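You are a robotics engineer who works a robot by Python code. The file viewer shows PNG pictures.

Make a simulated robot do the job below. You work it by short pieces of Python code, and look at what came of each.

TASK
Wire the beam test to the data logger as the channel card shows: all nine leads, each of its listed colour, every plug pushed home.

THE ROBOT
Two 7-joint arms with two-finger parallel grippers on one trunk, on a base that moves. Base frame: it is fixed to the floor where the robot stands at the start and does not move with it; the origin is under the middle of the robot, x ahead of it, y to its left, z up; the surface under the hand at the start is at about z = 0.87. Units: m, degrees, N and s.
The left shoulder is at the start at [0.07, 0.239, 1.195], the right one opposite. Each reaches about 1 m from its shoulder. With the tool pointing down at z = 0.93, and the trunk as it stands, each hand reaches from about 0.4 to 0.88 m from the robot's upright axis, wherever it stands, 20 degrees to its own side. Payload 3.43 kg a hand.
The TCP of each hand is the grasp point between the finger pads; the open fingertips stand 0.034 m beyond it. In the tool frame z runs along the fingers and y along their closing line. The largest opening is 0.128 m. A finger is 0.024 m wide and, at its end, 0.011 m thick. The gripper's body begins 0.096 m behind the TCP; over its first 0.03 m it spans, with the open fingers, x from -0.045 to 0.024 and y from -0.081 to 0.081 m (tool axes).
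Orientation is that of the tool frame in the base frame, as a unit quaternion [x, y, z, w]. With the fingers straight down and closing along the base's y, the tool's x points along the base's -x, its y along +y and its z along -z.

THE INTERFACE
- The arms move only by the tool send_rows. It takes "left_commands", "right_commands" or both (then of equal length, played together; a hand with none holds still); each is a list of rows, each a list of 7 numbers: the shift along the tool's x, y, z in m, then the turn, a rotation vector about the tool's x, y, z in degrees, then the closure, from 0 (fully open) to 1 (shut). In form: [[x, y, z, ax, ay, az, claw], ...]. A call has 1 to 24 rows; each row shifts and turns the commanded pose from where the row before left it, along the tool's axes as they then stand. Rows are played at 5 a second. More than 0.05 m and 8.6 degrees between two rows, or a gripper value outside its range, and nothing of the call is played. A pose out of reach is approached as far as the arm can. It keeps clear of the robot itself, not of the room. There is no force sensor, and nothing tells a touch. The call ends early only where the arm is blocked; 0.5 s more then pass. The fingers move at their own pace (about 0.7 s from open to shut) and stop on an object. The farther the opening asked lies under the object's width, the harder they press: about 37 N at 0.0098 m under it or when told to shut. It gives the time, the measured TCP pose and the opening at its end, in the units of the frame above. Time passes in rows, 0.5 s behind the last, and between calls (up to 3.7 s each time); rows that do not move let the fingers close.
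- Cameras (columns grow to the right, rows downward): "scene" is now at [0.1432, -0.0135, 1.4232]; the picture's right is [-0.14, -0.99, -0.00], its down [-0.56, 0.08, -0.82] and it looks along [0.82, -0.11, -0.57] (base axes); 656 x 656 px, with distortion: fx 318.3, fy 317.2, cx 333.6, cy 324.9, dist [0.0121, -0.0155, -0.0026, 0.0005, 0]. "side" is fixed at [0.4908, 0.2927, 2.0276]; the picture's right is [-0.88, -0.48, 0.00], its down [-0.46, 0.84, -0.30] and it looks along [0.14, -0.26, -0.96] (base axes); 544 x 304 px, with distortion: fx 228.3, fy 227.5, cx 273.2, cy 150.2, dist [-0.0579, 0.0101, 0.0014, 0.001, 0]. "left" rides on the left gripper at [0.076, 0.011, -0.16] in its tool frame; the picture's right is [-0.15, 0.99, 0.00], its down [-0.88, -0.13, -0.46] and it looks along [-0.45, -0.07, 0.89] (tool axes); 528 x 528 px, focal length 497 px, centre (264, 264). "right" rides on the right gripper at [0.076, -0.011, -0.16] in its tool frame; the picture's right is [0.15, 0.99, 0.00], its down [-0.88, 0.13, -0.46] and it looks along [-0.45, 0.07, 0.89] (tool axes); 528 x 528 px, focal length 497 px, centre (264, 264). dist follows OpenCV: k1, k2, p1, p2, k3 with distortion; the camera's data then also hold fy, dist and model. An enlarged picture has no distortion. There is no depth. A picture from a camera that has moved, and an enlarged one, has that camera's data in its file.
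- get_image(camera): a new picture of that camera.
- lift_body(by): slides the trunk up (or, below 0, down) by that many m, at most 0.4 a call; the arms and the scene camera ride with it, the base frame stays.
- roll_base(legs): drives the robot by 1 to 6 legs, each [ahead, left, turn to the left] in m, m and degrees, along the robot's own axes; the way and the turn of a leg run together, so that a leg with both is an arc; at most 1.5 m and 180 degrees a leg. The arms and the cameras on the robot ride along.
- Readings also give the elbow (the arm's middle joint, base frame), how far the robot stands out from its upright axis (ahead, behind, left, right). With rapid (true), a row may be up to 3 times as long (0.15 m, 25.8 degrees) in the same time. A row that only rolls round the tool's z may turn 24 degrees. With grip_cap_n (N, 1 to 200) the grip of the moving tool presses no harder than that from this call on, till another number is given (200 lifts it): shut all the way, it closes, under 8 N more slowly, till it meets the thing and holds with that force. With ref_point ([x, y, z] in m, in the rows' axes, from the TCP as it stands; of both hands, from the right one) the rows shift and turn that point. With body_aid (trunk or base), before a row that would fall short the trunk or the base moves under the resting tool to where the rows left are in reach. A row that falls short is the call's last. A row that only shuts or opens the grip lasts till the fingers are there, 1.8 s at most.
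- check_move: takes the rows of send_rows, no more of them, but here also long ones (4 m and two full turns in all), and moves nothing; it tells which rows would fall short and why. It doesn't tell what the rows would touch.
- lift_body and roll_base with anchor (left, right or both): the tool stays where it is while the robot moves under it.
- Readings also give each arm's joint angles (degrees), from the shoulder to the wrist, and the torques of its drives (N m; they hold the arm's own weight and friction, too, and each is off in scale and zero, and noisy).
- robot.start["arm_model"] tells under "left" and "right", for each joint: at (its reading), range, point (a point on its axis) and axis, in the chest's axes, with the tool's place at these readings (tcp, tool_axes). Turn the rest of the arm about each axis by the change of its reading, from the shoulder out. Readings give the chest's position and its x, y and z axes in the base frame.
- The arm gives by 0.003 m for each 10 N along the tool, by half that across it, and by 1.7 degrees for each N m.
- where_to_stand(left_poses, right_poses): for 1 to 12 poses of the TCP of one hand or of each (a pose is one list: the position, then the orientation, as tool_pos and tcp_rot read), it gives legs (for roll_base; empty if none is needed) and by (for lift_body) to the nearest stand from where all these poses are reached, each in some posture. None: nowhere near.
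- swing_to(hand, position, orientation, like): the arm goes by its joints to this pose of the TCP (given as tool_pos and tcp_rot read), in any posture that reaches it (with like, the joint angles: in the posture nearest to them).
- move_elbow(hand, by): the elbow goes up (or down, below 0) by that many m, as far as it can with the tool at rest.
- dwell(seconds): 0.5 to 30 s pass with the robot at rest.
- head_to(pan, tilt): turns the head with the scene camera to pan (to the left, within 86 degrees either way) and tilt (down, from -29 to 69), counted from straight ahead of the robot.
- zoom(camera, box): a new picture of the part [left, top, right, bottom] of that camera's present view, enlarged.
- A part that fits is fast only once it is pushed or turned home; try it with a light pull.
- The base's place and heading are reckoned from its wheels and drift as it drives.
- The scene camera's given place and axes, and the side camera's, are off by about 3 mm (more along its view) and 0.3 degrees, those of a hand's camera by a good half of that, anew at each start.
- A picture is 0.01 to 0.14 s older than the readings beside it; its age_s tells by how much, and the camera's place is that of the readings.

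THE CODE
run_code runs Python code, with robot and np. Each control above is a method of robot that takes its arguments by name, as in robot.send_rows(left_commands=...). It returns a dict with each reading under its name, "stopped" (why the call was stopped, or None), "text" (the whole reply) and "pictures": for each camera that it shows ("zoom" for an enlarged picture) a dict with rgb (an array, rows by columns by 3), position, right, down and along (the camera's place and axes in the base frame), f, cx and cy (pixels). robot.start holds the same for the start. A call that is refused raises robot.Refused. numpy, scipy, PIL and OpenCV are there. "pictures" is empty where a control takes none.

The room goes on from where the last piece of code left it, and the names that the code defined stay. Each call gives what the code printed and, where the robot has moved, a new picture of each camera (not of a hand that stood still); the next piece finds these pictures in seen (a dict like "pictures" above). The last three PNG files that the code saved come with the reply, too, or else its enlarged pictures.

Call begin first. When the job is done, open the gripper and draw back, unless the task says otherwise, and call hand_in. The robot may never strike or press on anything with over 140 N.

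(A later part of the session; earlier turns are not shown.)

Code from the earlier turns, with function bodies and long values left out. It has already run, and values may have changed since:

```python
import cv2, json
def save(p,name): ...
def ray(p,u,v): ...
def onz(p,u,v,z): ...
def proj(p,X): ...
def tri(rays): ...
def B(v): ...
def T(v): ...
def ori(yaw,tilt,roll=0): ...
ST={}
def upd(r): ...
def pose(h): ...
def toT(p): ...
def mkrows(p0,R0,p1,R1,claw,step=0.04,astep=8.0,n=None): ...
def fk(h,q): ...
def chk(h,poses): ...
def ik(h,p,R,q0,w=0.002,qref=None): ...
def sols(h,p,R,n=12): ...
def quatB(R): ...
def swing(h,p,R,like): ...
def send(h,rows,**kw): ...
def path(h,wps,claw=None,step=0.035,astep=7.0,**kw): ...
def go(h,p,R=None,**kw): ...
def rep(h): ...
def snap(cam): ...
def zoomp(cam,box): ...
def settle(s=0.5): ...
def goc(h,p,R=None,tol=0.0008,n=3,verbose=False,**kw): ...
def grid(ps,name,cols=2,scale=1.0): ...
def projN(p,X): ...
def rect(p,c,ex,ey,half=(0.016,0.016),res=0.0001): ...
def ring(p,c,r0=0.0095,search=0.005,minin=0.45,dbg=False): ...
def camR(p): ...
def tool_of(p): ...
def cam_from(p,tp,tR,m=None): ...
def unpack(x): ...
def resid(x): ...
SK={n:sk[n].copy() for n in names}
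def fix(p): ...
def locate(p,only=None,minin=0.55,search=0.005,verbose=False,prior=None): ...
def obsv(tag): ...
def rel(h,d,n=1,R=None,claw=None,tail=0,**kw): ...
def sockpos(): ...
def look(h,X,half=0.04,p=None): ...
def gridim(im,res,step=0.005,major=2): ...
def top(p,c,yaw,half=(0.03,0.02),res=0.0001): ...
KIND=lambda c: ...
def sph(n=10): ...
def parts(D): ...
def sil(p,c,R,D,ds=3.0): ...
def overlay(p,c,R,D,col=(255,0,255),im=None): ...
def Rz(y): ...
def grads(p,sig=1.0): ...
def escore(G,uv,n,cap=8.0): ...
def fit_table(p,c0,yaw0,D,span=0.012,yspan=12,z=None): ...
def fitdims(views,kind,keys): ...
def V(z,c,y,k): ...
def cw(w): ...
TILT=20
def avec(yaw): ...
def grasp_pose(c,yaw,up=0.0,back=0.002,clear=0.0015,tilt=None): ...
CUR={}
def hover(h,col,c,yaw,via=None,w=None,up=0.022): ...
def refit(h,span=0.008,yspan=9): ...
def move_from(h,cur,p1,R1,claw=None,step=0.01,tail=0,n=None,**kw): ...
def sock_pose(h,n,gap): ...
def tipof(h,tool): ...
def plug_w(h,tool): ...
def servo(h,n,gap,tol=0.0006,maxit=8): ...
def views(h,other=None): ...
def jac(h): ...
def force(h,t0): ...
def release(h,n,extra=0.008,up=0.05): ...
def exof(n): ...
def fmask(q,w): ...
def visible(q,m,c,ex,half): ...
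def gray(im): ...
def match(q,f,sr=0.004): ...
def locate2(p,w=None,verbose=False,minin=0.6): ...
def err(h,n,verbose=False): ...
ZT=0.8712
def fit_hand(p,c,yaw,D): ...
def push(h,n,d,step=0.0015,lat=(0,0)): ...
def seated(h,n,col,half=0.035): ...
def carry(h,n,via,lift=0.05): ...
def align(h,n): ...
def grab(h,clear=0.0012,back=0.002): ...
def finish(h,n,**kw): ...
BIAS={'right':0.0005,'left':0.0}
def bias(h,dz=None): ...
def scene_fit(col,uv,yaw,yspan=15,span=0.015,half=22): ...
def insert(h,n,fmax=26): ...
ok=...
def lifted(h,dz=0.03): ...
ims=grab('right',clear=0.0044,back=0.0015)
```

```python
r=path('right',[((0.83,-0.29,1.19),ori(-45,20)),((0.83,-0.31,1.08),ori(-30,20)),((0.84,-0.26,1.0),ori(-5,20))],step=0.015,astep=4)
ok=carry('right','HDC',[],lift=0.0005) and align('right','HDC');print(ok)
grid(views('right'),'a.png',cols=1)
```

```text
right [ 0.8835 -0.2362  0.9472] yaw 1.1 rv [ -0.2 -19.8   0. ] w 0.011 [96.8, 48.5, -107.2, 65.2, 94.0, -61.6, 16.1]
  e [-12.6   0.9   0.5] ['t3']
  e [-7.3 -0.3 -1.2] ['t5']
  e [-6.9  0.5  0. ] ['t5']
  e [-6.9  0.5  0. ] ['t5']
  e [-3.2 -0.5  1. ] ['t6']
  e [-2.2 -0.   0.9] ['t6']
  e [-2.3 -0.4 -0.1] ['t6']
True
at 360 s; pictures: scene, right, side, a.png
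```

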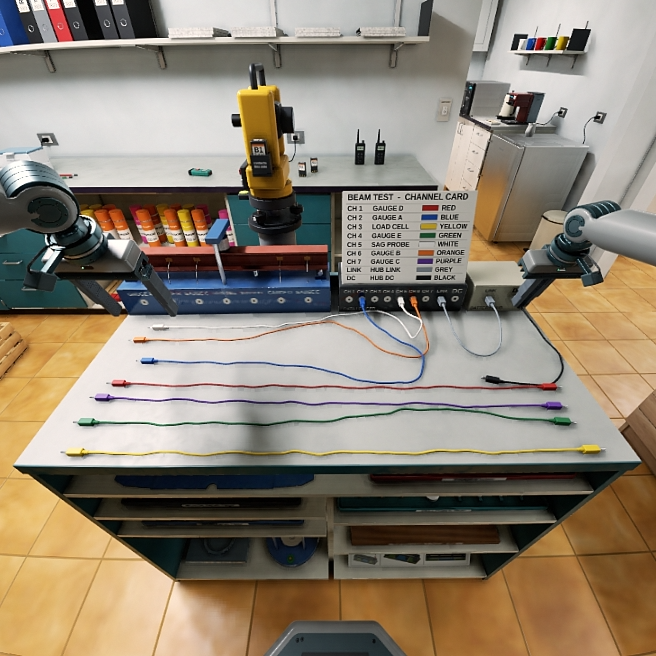

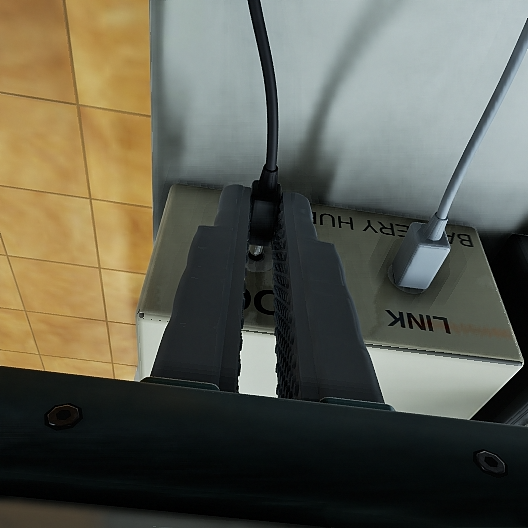

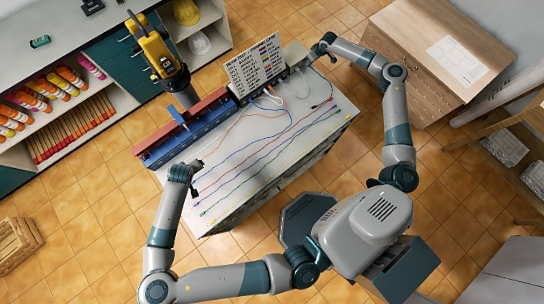

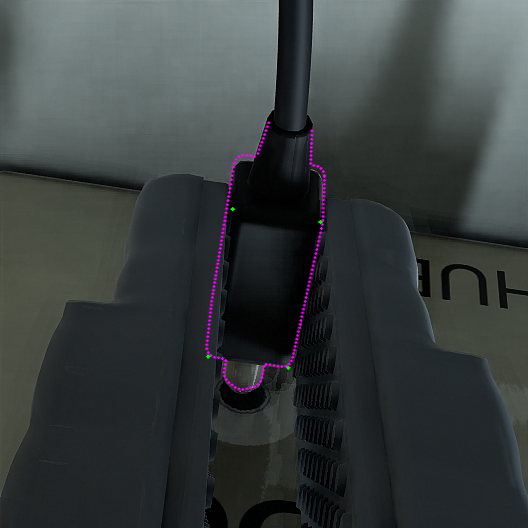

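```python
ok,ims=finish('right','HDC')
if ok:
    path('right',[((0.80,-0.24,1.06),ori(20,20))]);settle()
    c,y,im=scene_fit('black',(492,380),80);ims.append(cv2.resize(im,(528,528)))
grid(ims,'a.png',cols=3,scale=0.9)
```

```text
push 6.3 -> e [ 1.2 -0.2  1. ] F [ 5. -1. -1.] rms 0.10 
  push 1.2 -> e [2.3 0.  0.7] F [ 7. -1. -2.] rms 0.07 
  push 1.2 -> e [ 2.6 -0.   0.7] F [ 8. -1. -4.] rms 0.09 
  push 4.9 -> e [7.6 0.  0.7] F [ 9. -1. -4.] rms 0.08 
  push 2.0 -> e [ 7.5 -0.   0.8] F [12. -1. -4.] rms 0.08 
  push 2.0 -> e [7.6 0.  0.6] F [14. -0. -4.] rms 0.08 
  push 2.0 -> e [ 7.6 -0.1  0.7] F [19. -1. -4.] rms 0.07 
  push 2.0 -> e [7.8 0.1 0.4] F [24. -2. -6.] rms 0.10 
  push 2.0 -> e [ 7.7 -0.   0.6] F [29. -3. -6.] rms 0.09 
  push -14.6 -> e [7.8 0.1 0.5] F [-0.  2. -2.] rms 0.09 
  push -1.0 -> e [7.6 0.1 0.7] F [-5.  2. -1.] rms 0.07 
home at 7.7, held True
  push 3.0 -> e [7.6 0.1 0.6] F [ 0. -0. -2.] rms 0.09 
black [ 0.6811 -0.0987  0.8772] 64.0 0.7180744253885004
at 376 s; pictures: scene, right, side, a.png
```

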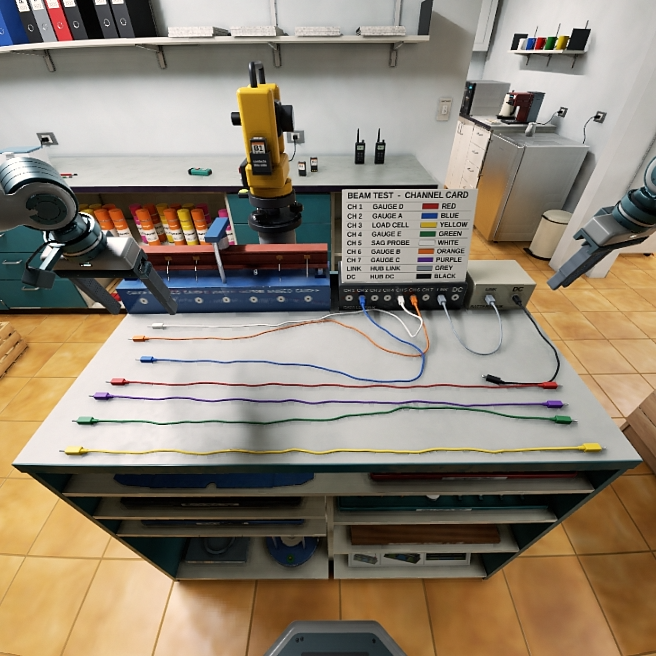

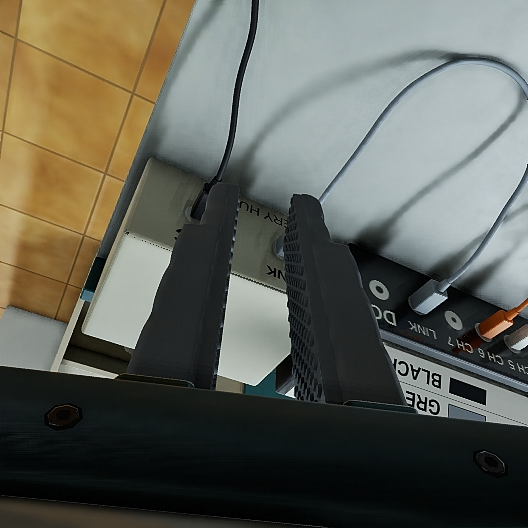

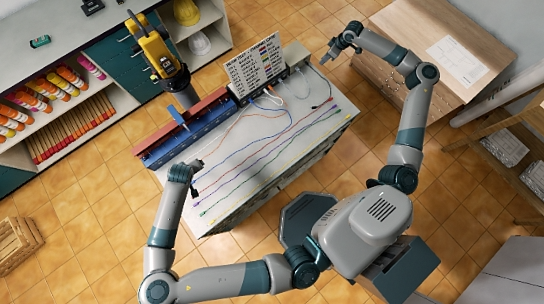

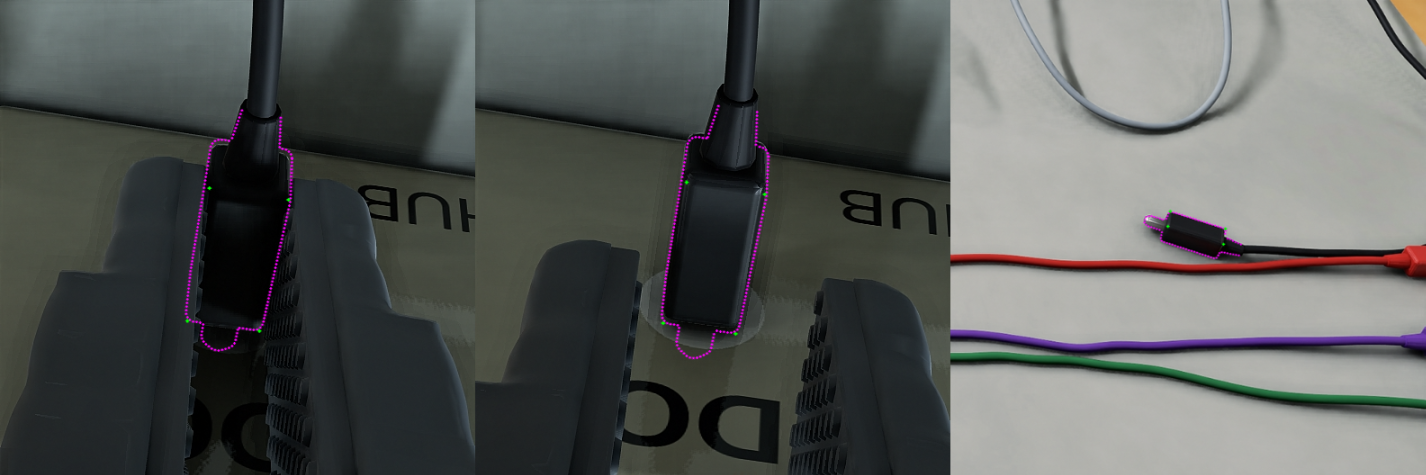

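```python
BIAS['right']=0.0005
im=hover('right','black',c,y,via=[((0.70,-0.13,1.03),ori(60,20))],up=0.026)
ims=grab('right',clear=0.0044,back=0.002);bias('right');ims.append(lifted('right'))
grid([im]+ims,'a.png',cols=4,scale=0.7)
```

```text
right [ 0.673  -0.1095  0.9331] yaw 63.8 rv [  0.  -19.7  -0. ] w 0.0227 [97.2, 66.5, -104.5, 108.2, 98.4, -63.4, -24.9]
plug [ 0.6775 -0.0985  0.8772] yaw 63.7 score 0.66
before closing: plug in tool [-2.5 -1.8 38.2] z 0.9120 score 0.68
right [ 0.6705 -0.1093  0.9118] yaw 63.9 rv [ -0.2 -20.1   0. ] w 0.0106 [94.6, 66.7, -104.8, 108.2, 97.1, -60.9, -25.3]
z [0.9117 0.9123 0.9118 0.9103]
closed: plug in tool [-2.1 -0.4 37.3] yaw in hand -1.0 score 0.49
at 383 s; pictures: scene, right, side, a.png
```

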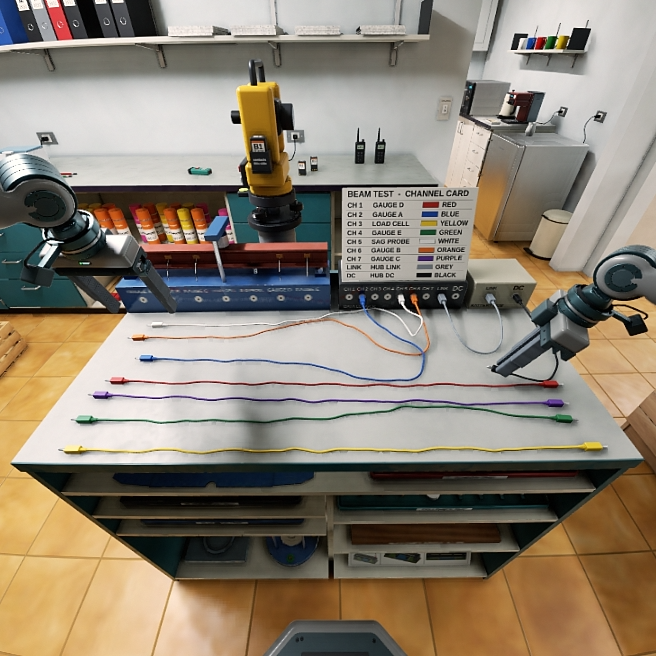

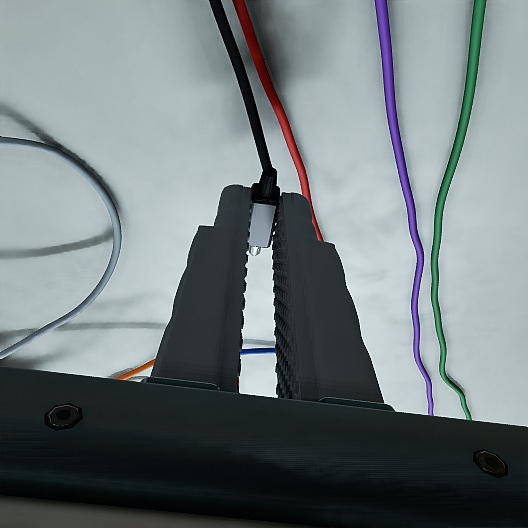

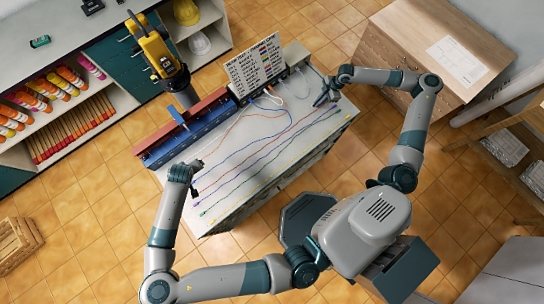

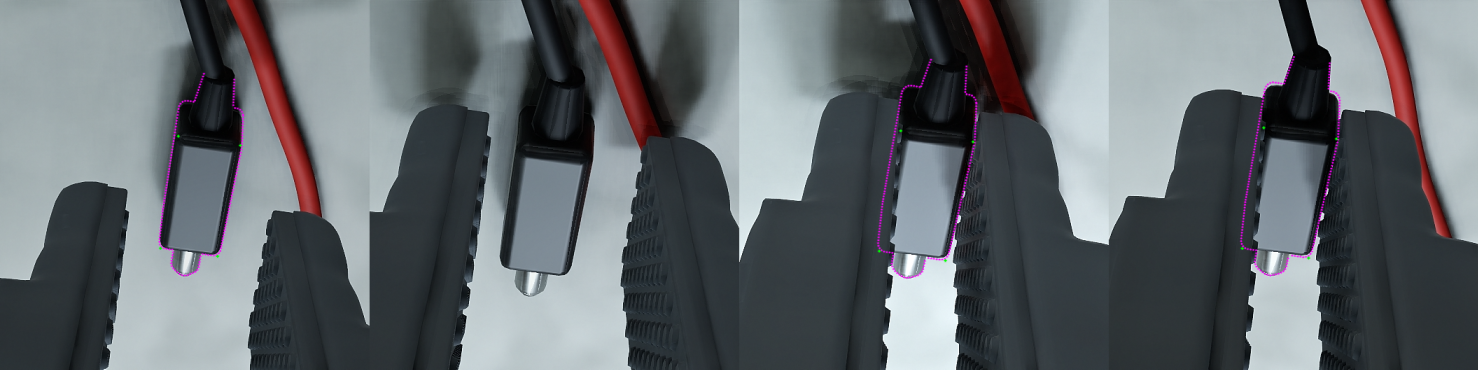

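```python
def putdown(h,xy,yaw,zhover=0.02):
    C=CUR[h];ch,Rh=C['hand'];Rt=ori(yaw,TILT);c=np.array([xy[0],xy[1],ZT+C['D']['H']/2+0.0008]);p=c-Rt@ch
    go(h,p+[0,0,zhover],Rt,step=0.015);settle();go(h,p,Rt,step=0.005);settle()
    send(h,[[0,0,0,0,0,0,cw(C['D']['W']+0.011)]]);settle()
    C['c']=plug_w(h,pose(h))[0];C['yaw']=yaw
    return refit(h)
im=putdown('right',(0.712,-0.092),64)
ims=grab('right');bias('right');ims.append(lifted('right'))
grid([im]+ims,'a.png',cols=4,scale=0.7)
```

```text
plug [ 0.7125 -0.0931  0.8772] yaw 62.3 score 0.62
before closing: plug in tool [-3.  -0.2 34.9] z 0.9091 score 0.66
right [ 0.7056 -0.102   0.909 ] yaw 62.6 rv [  0.1 -19.7  -0. ] w 0.0105 [94.6, 62.1, -105.9, 102.1, 98.3, -59.8, -26.2]
z [0.9091 0.909  0.909  0.909 ]
closed: plug in tool [-3.3 -0.1 35. ] yaw in hand 0.0 score 0.56
at 391 s; pictures: scene, right, side, a.png
```

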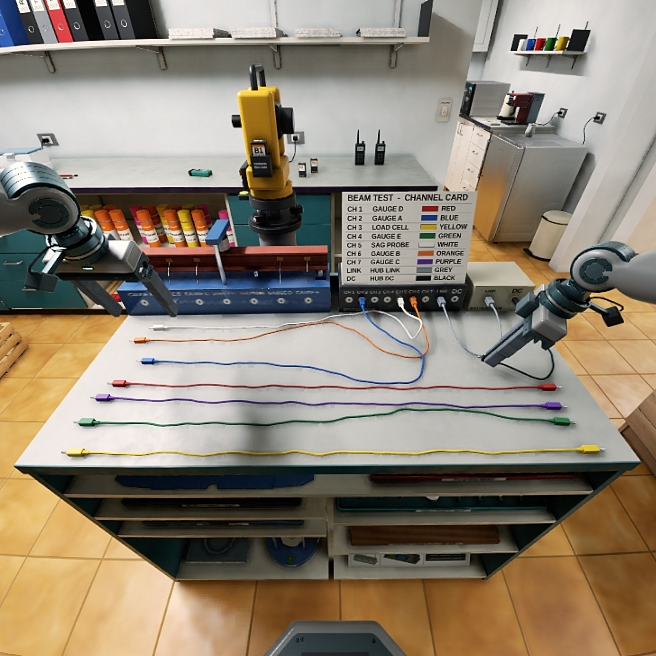

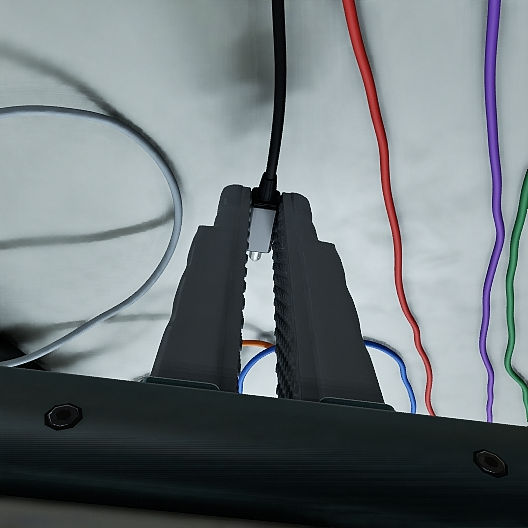

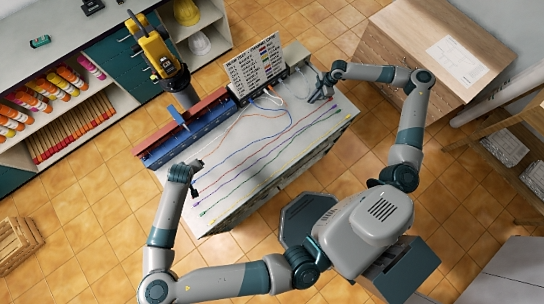

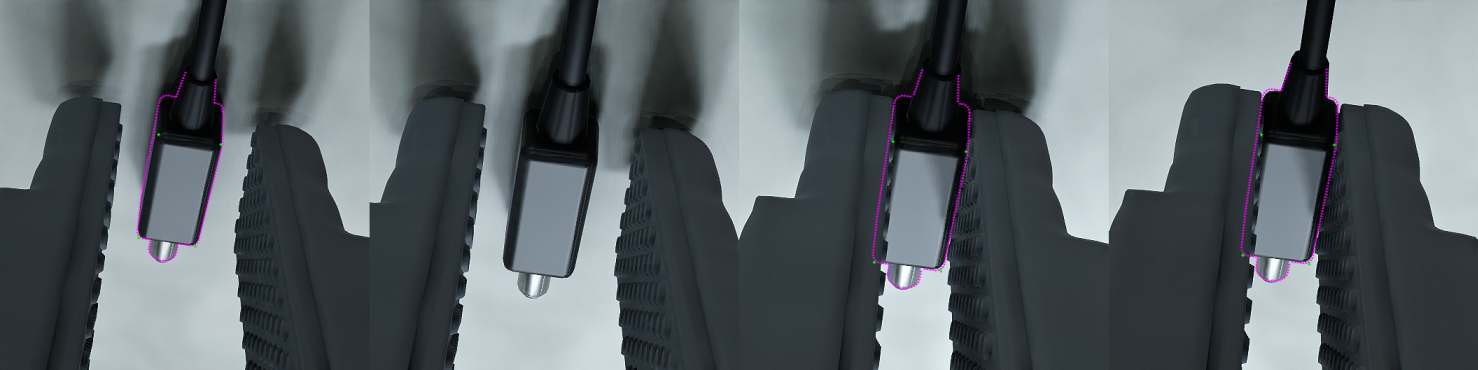

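```python
FILLED={'CH5','CH6','CH2','HLINK','LINK','HDC'}
_ring=ring
def ring(p,c,**kw):
    for n in FILLED:
        if np.linalg.norm(SK[n]-c)<0.001: return None
    return _ring(p,c,**kw)
def finish(h,n,**kw):
    ok=insert(h,n,**kw);ims=views(h)
    if ok:
        FILLED.add(n);release(h,n);ims.append(seated(h,n,CUR[h]['col']))
    return ok,ims
def align(h,n):
    return servo(h,n,0.007,tol=0.0012) and servo(h,n,0.002,tol=0.0007)
ok=carry('right','DC',[((0.76,-0.09,0.99),ori(35,20)),((0.83,-0.082,0.99),ori(5,20))],lift=0.01) and align('right','DC');print(ok)
ims=views('right')
if ok:
    ok,i2=finish('right','DC');ims+=i2
grid(ims,'a.png',cols=3,scale=0.8)
```

```text
right [ 0.8787 -0.0793  0.9473] yaw 0.2 rv [ -0.2 -19.9   0. ] w 0.0105 [98.0, 40.3, -108.3, 78.1, 85.8, -62.5, 40.4]
  e [-10.1  -0.3  -2. ] ['CH7', 't8']
  e [-7.2 -0.3 -0. ] ['CH7', 't8']
  e [-7.2 -0.3 -0. ] ['CH7', 't8']
  e [-1.1  0.3 -0.1] ['CH7', 't8']
True
  push 5.1 -> e [ 2.5  0.5 -1.1] F [1. 0. 2.] rms 0.16 
  push 7.3 -> e [ 6.3  0.5 -1.2] F [10. -2.  2.] rms 0.15 
  push 2.0 -> e [ 6.9  0.5 -1.2] F [11. -2.  2.] rms 0.17 
  push 2.0 -> e [10.   0.5 -1.2] F [ 8. -1.  2.] rms 0.15 
  push 2.0 -> e [10.8  0.5 -1.2] F [10. -1.  2.] rms 0.15 
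  push 2.0 -> e [10.9  0.5 -1.3] F [15. -0.  2.] rms 0.15 
  push -9.4 -> e [10.9  0.5 -1.2] F [-4. -0.  5.] rms 0.15 
home at 10.9, held True
  push 3.0 -> e [10.9  0.5 -1.1] F [-1. -1.  5.] rms 0.15
at 408 s; pictures: scene, right, side, a.png
```

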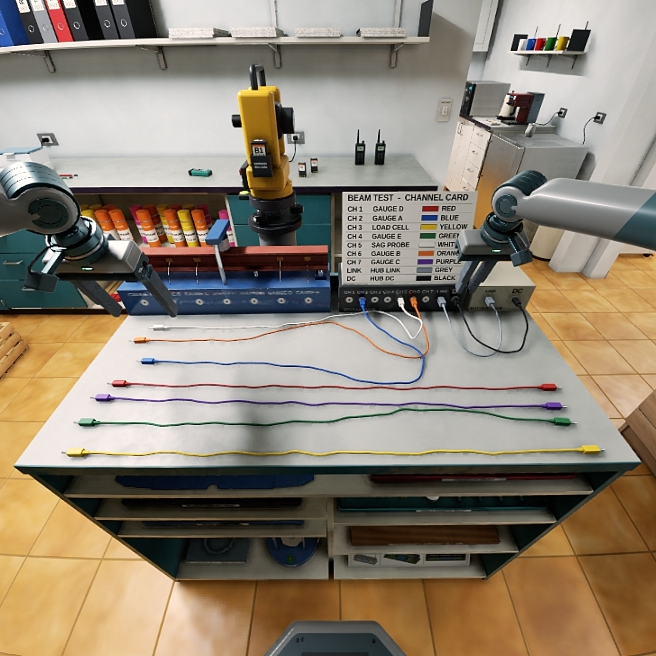

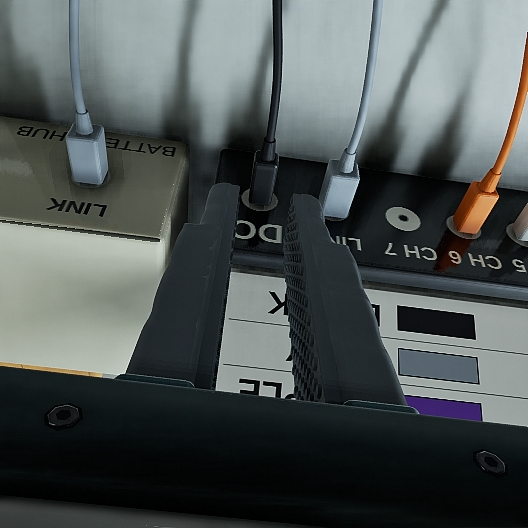

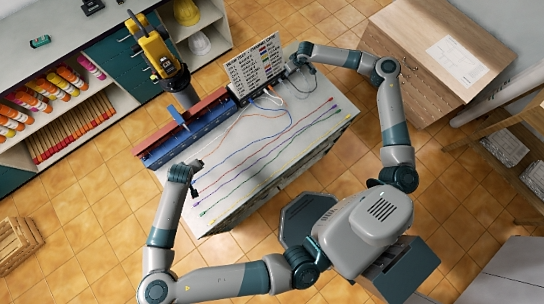

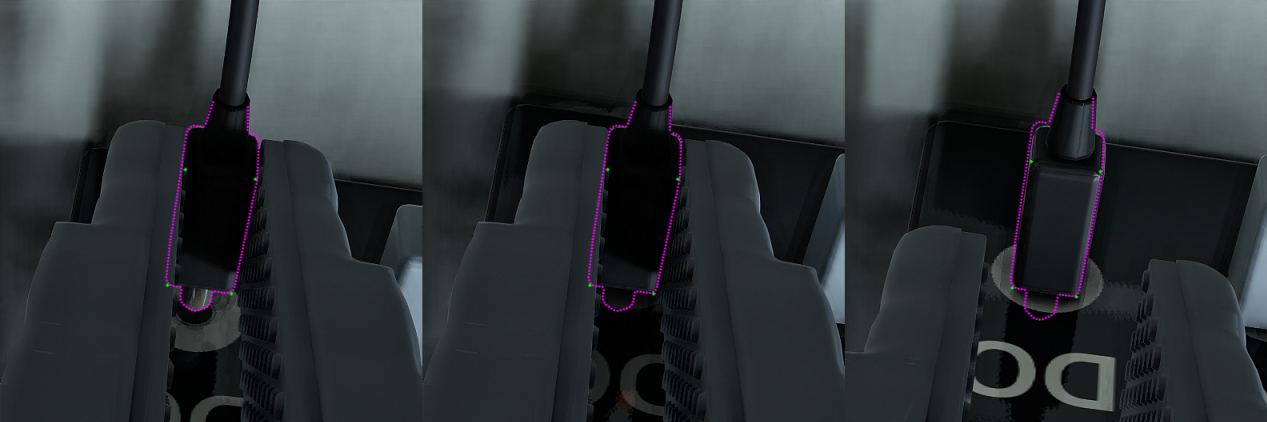

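```python
def pick(h,col,c,yaw,via=None,**kw):
    im=hover(h,col,c,yaw,via=via)
    ims=grab(h,**kw);bias(h);ims.append(lifted(h));return [im,ims[1],ims[2]]
ims=pick('right','red',(0.6625,-0.2095,0.877),-90,via=[((0.80,-0.12,1.03),ori(-10,20)),((0.67,-0.19,1.0),ori(-85,20))])
grid(ims,'a.png',cols=3,scale=0.7)
```

```text
right [ 0.6619 -0.196   0.9275] yaw -89.7 rv [ -0.3 -20.2   0.1] w 0.0226 [104.0, 56.6, -116.7, 107.8, 79.4, -88.7, 141.0]
plug [ 0.6613 -0.2085  0.8772] yaw -90.7 score 0.57
before closing: plug in tool [-1.1 -0.1 32.3] z 0.9077 score 0.51
right [ 0.6623 -0.1958  0.9081] yaw -90.8 rv [  0.4 -20.1  -0.1] w 0.0108 [101.8, 55.9, -116.8, 106.5, 79.0, -87.6, 142.1]
z [0.9082 0.9071 0.9081 0.9071]
closed: plug in tool [-1.9 -0.  33.1] yaw in hand 0.0 score 0.48
at 417 s; pictures: scene, right, side, a.png
```

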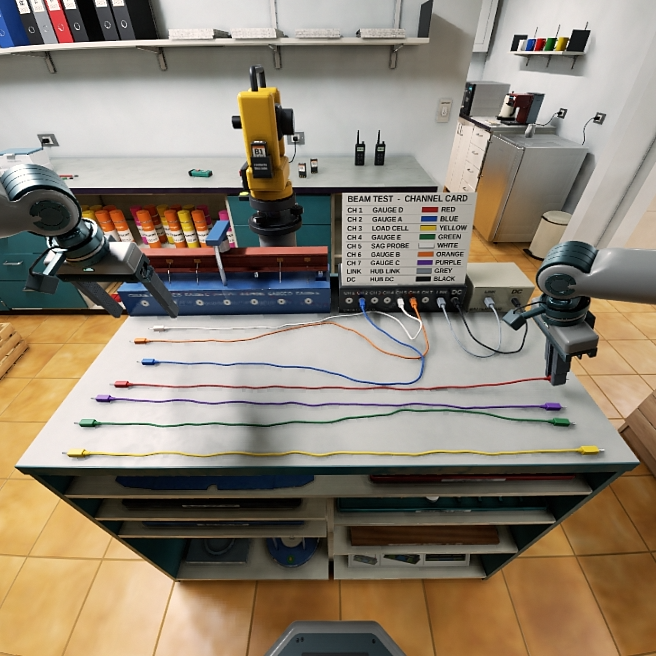

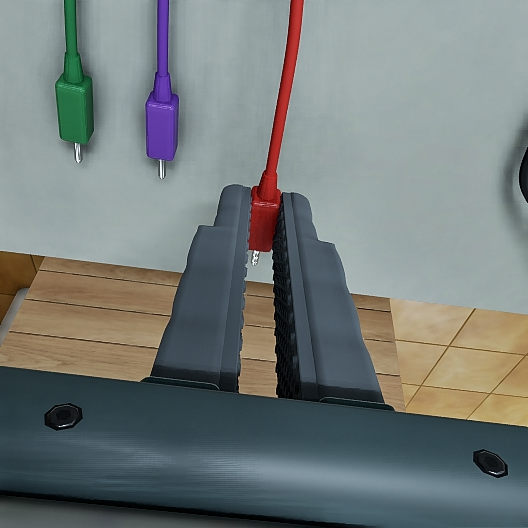

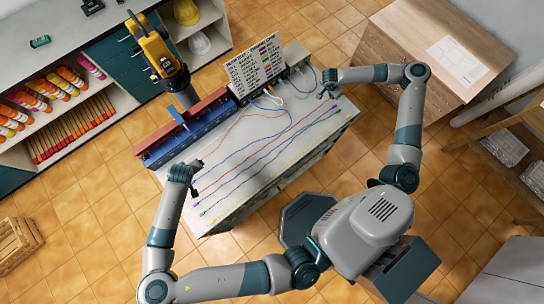

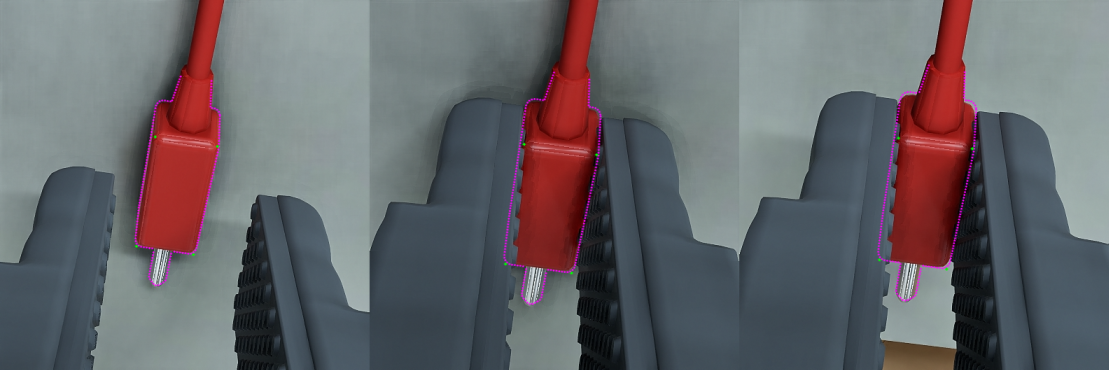

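```python
def plug_in(h,n,via,lift=0.01):
    ok=carry(h,n,via,lift=lift) and align(h,n);print('aligned',ok)
    ims=views(h)
    if ok:
        ok,i2=finish(h,n);ims+=i2
    print('done',ok);return ok,ims
ok,ims=plug_in('right','CH1',[((0.67,-0.08,1.0),ori(-70,20)),((0.70,0.12,1.02),ori(-35,20)),((0.80,0.21,1.0),ori(-5,20))])
grid(ims,'a.png',cols=3,scale=0.7)
```

```text
right [0.8737 0.2029 0.9463] yaw 0.3 rv [ -0.4 -20.1   0.1] w 0.0108 [95.7, 13.5, -104.5, 73.0, 81.1, -68.7, 63.1]
  e [-12.6   0.2  -0.8] ['E', 'CH3', 'CH4', 't5']
  e [-7.   0.8  0.9] ['E', 'CH3', 'CH4', 't6']
  e [-6.7  0.  -0.1] ['E', 'CH3', 'CH4', 't6']
  e [-6.7  0.  -0.1] ['E', 'CH3', 'CH4', 't6']
  e [-0.8 -0.7 -1. ] ['E', 'CH3', 'CH4', 't6']
  e [-2.  -0.5  0.7] ['E', 'CH3', 'CH4', 't6']
  e [-1.8  0.5  0.6] ['E', 'CH3', 'CH4', 't6']
  e [-2.5  0.5 -0.6] ['E', 'CH3', 'CH4', 't6']
  e [-2.3  0.3  0. ] ['E', 'CH3', 'CH4', 't6']
aligned True
  push 6.3 -> e [3.2 0.3 0.3] F [ 4. -1. -2.] rms 0.05 
  push 11.7 -> e [12.7  0.3  0.2] F [10.  0. -2.] rms 0.03 
  push 2.0 -> e [13.2  0.3  0.2] F [10.  0. -0.] rms 0.05 
  push 2.0 -> e [13.2  0.3  0.2] F [13. -1. -0.] rms 0.05 
  push 2.0 -> e [13.3  0.3  0.1] F [18.  1. -2.] rms 0.05 
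  push -9.4 -> e [13.2  0.3  0.3] F [ 0. -0. -2.] rms 0.05 
  push -1.0 -> e [13.3  0.3  0.2] F [-4. -2. -1.] rms 0.04 
home at 13.3, held True
  push 3.0 -> e [13.2  0.3  0.2] F [ 2. -1.  0.] rms 0.05 
done True
at 442 s; pictures: scene, right, side, a.png
```

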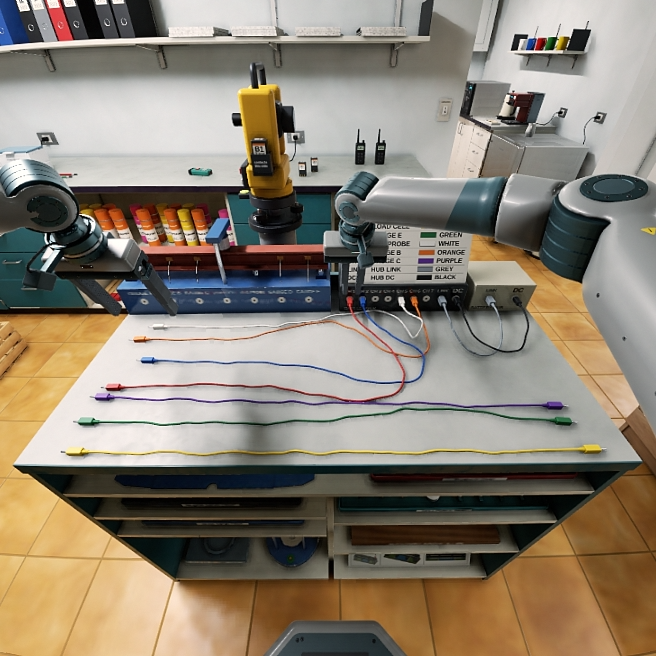

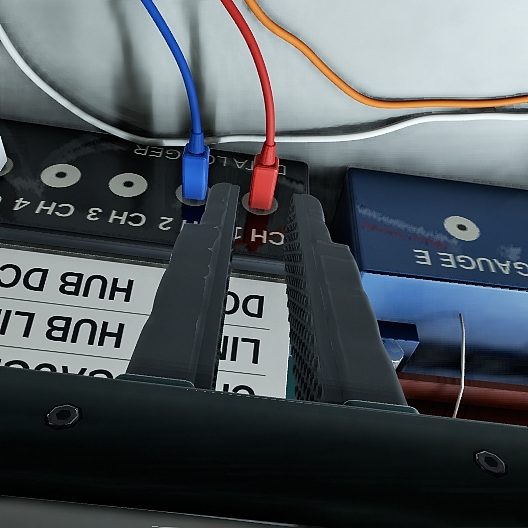

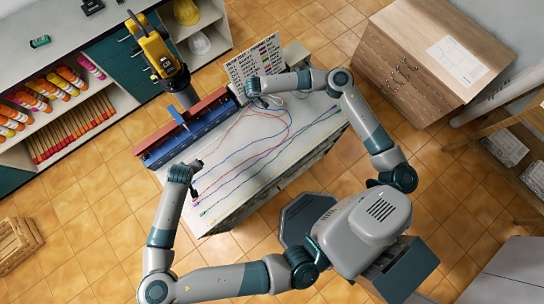

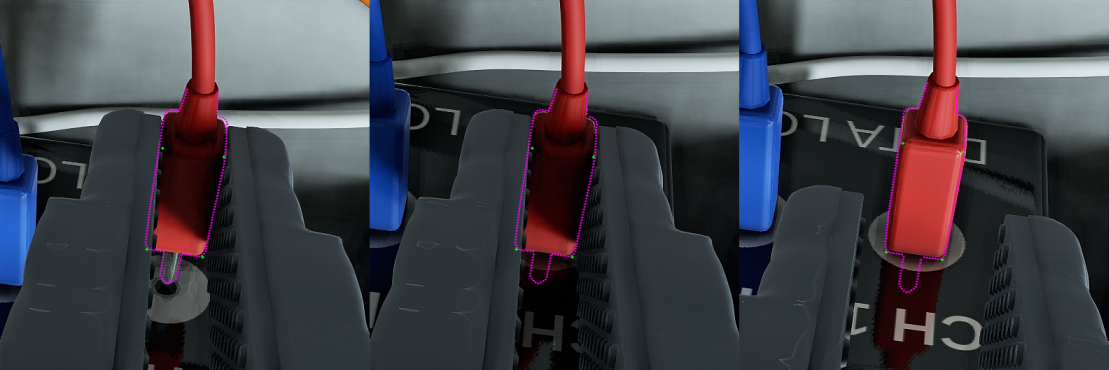

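```python
ims=pick('right','purple',(0.615,-0.1945,0.877),-90,via=[((0.78,0.12,1.04),ori(-10,20)),((0.64,-0.16,1.02),ori(-80,20))])
grid(ims,'a.png',cols=3,scale=0.7)
```

```text
right [ 0.6144 -0.1821  0.9296] yaw -89.9 rv [ -0.2 -20.1   0. ] w 0.0231 [106.2, 59.3, -117.8, 117.0, 79.8, -90.6, 147.2]
plug [ 0.6134 -0.1926  0.8772] yaw -92.0 score 0.51
before closing: plug in tool [-3.6 -0.5 36.5] z 0.9099 score 0.47
before closing: plug in tool [-1.   0.2 31.7] z 0.9070 score 0.48
before closing: plug in tool [-3.5 -0.5 34.9] z 0.9082 score 0.47
right [ 0.6143 -0.1789  0.9076] yaw -91.7 rv [  0.1 -20.1  -0. ] w 0.0109 [103.5, 58.5, -118.0, 116.2, 78.7, -89.4, 149.7]
z [0.9075 0.9088 0.9076 0.9089]
closed: plug in tool [-3.2 -0.1 34.2] yaw in hand -0.5 score 0.43
at 452 s; pictures: scene, right, side, a.png
```

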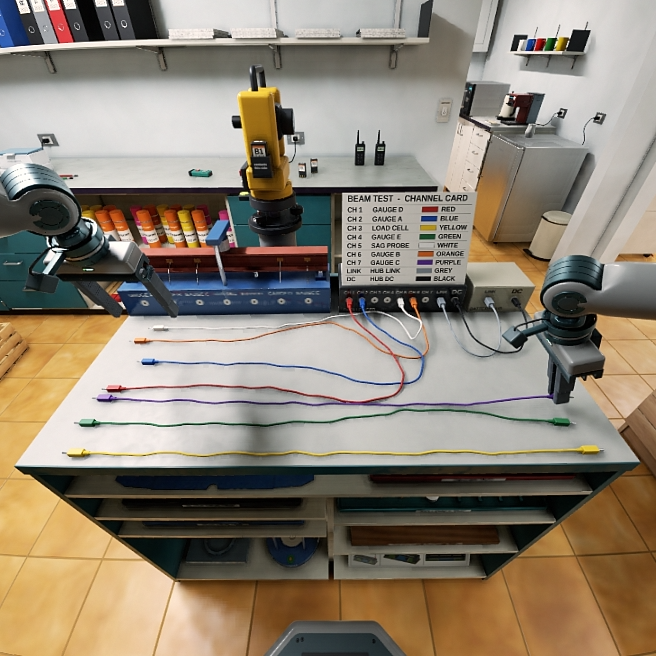

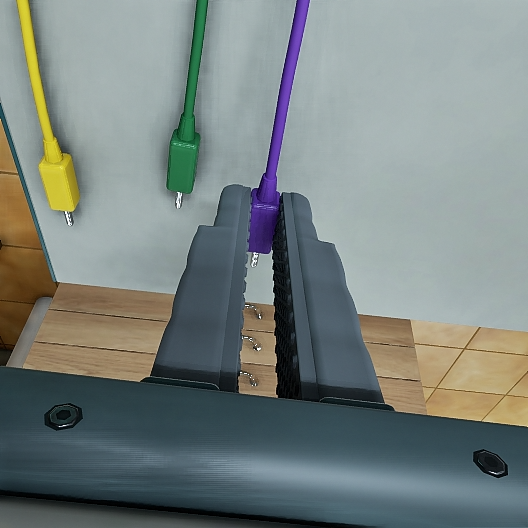

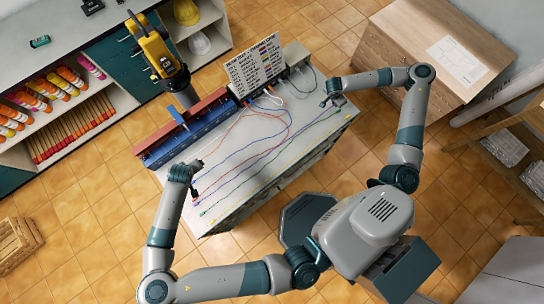

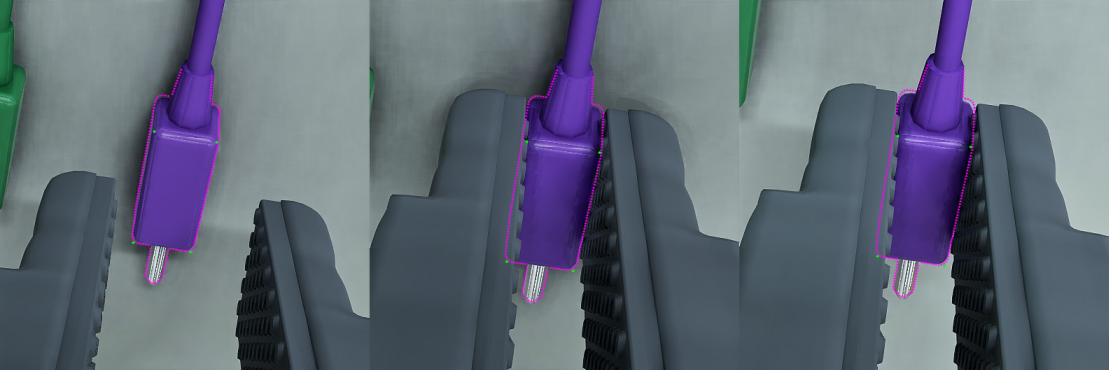

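```python
ok,ims=plug_in('right','CH7',[((0.68,-0.11,1.0),ori(-60,20)),((0.76,-0.03,1.01),ori(-25,20)),((0.82,-0.003,1.0),ori(-5,20))])
grid(ims,'a.png',cols=3,scale=0.7)
```

```text
right [ 0.872  -0.0036  0.9462] yaw 0.8 rv [  0.1 -20.1  -0. ] w 0.0109 [97.4, 35.0, -107.1, 81.6, 82.5, -64.3, 49.1]
  e [-13.9  -2.3  -0.7] ['CH4', 't7']
  e [-7.   1.2 -0.9] ['CH4', 't8']
  e [-6.8 -0.1  0.1] ['CH4', 't8']
  e [-6.8 -0.1  0.1] ['CH4', 't8']
  e [-1.6 -0.8 -0.1] ['CH4', 't9']
  e [-2.1  0.7 -0.2] ['CH4', 't8']
  e [-2.  -1.3 -0.1] ['CH4', 't9']
  e [-1.7  0.4 -0.2] ['CH4', 't9']
aligned True
  push 5.7 -> e [3.2 0.3 0.1] F [2. 2. 0.] rms 0.04 
  push 11.7 -> e [12.3  0.3  0. ] F [ 8.  2. -0.] rms 0.04 
  push 2.0 -> e [13.4  0.3 -0. ] F [10.  1. -0.] rms 0.03 
  push 2.0 -> e [13.4  0.3 -0. ] F [14.  2.  1.] rms 0.05 
  push -7.3 -> e [13.4  0.3  0.1] F [-3.  3.  1.] rms 0.04 
home at 13.4, held True
  push 3.0 -> e [13.5  0.3  0.1] F [1. 1. 1.] rms 0.05 
done True
at 472 s; pictures: scene, right, side, a.png
```

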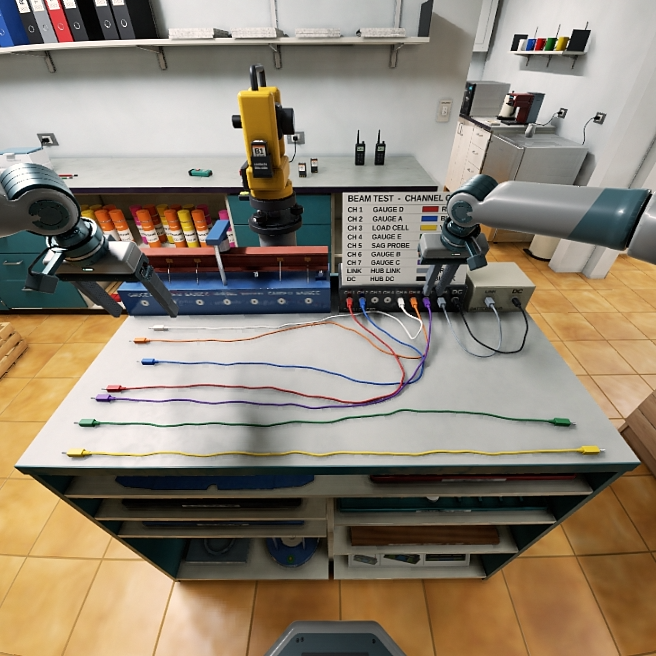

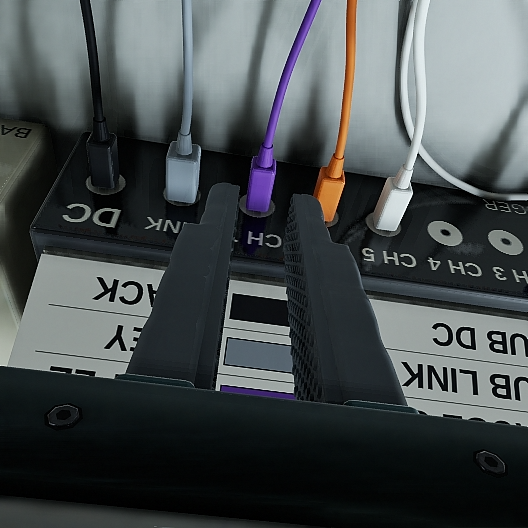

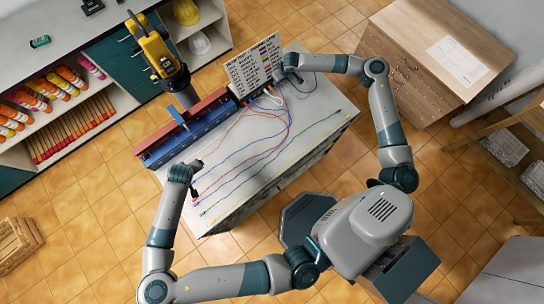

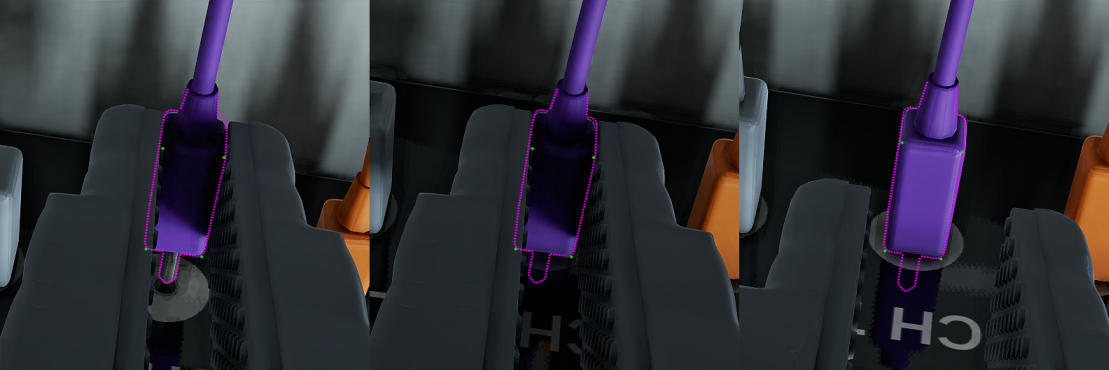

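```python
ims=pick('right','green',(0.576,-0.195,0.877),-90,via=[((0.78,-0.04,1.04),ori(-10,20)),((0.60,-0.17,1.02),ori(-80,20))])
grid(ims,'a.png',cols=3,scale=0.7)
```

```text
right [ 0.5778 -0.1839  0.9284] yaw -90.1 rv [ -0.  -19.7   0. ] w 0.0229 [106.1, 63.1, -117.7, 123.5, 78.4, -92.0, 150.2]
plug [ 0.5782 -0.1926  0.8772] yaw -97.0 score 0.40
before closing: plug in tool [-1.7  1.3 36.8] z 0.9105 score 0.46
before closing: plug in tool [-1.5  1.  33.3] z 0.9078 score 0.43
right [ 0.5779 -0.178   0.9077] yaw -97.2 rv [  0.2 -20.3  -0. ] w 0.0107 [103.6, 60.7, -118.8, 121.3, 79.0, -90.9, 157.9]
z [0.9076 0.9079 0.9077 0.908 ]
closed: plug in tool [-2.1  0.1 33.4] yaw in hand 0.0 score 0.44
at 482 s; pictures: scene, right, side, a.png
```

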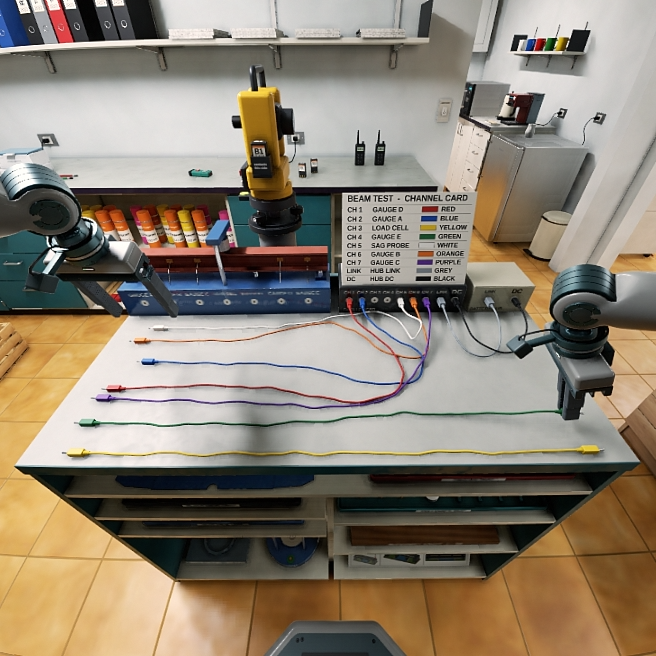

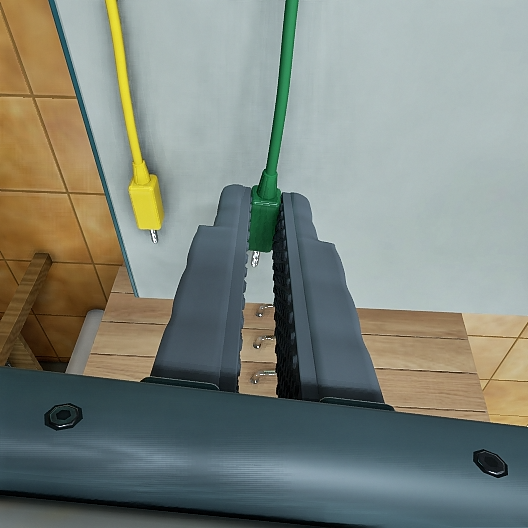

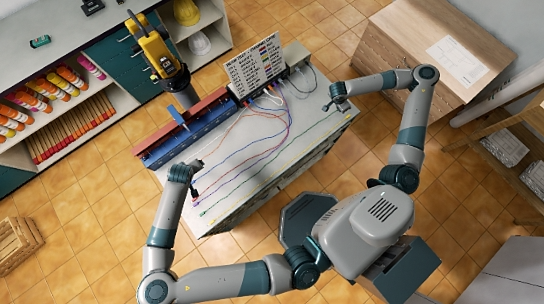

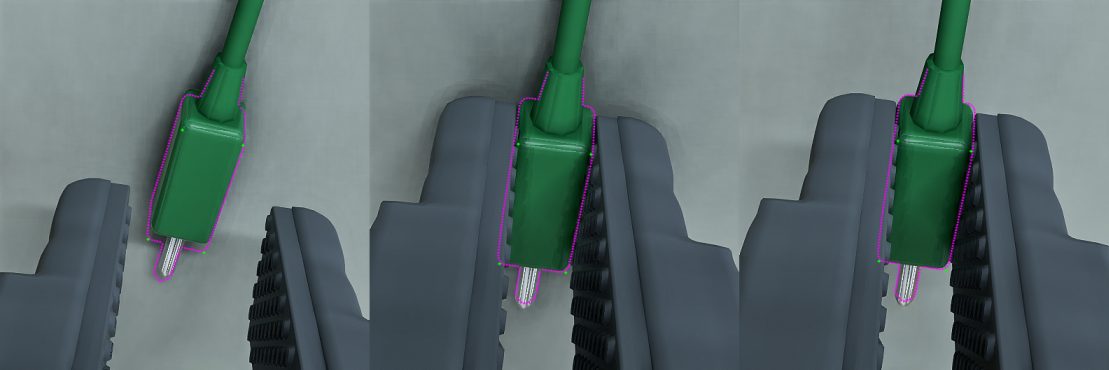

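```python
ok,ims=plug_in('right','CH4',[((0.65,-0.10,1.0),ori(-60,20)),((0.75,0.02,1.02),ori(-25,20)),((0.83,0.10,1.0),ori(-5,20))])
grid(ims,'a.png',cols=3,scale=0.7)
```

```text
right [0.8746 0.1007 0.9469] yaw 0.3 rv [ -0.2 -20.4   0. ] w 0.0107 [97.6, 24.5, -107.3, 79.5, 81.7, -65.6, 58.5]
  e [-11.8   0.4   0.7] ['t11']
  e [-7.5  0.2  0.5] ['t11']
  e [-7.5  0.2  0.5] ['t11']
  e [-2.7  0.9  0.4] ['t11']
  e [-2.4  0.1  0.5] ['t11']
aligned True
  push 6.4 -> e [ 3.   0.7 -1.7] F [ 1. -0.  2.] rms 0.05 
  push 11.7 -> e [11.4  0.7 -1.6] F [11.  0.  2.] rms 0.04 
  push 2.0 -> e [13.6  0.7 -1.4] F [12. -1.  2.] rms 0.06 
  push 2.0 -> e [13.8  0.7 -1.5] F [16. -0.  2.] rms 0.06 
  push -6.9 -> e [13.7  0.7 -1.4] F [ 3. -0.  3.] rms 0.05 
  push -1.0 -> e [13.7  0.7 -1.4] F [-1. -1.  3.] rms 0.06 
  push -1.0 -> e [13.6  0.7 -1.3] F [-4. -2.  3.] rms 0.05 
home at 13.8, held True
  push 3.0 -> e [13.6  0.7 -1.4] F [ 1. -2.  5.] rms 0.05 
done True
at 503 s; pictures: scene, right, side, a.png
```

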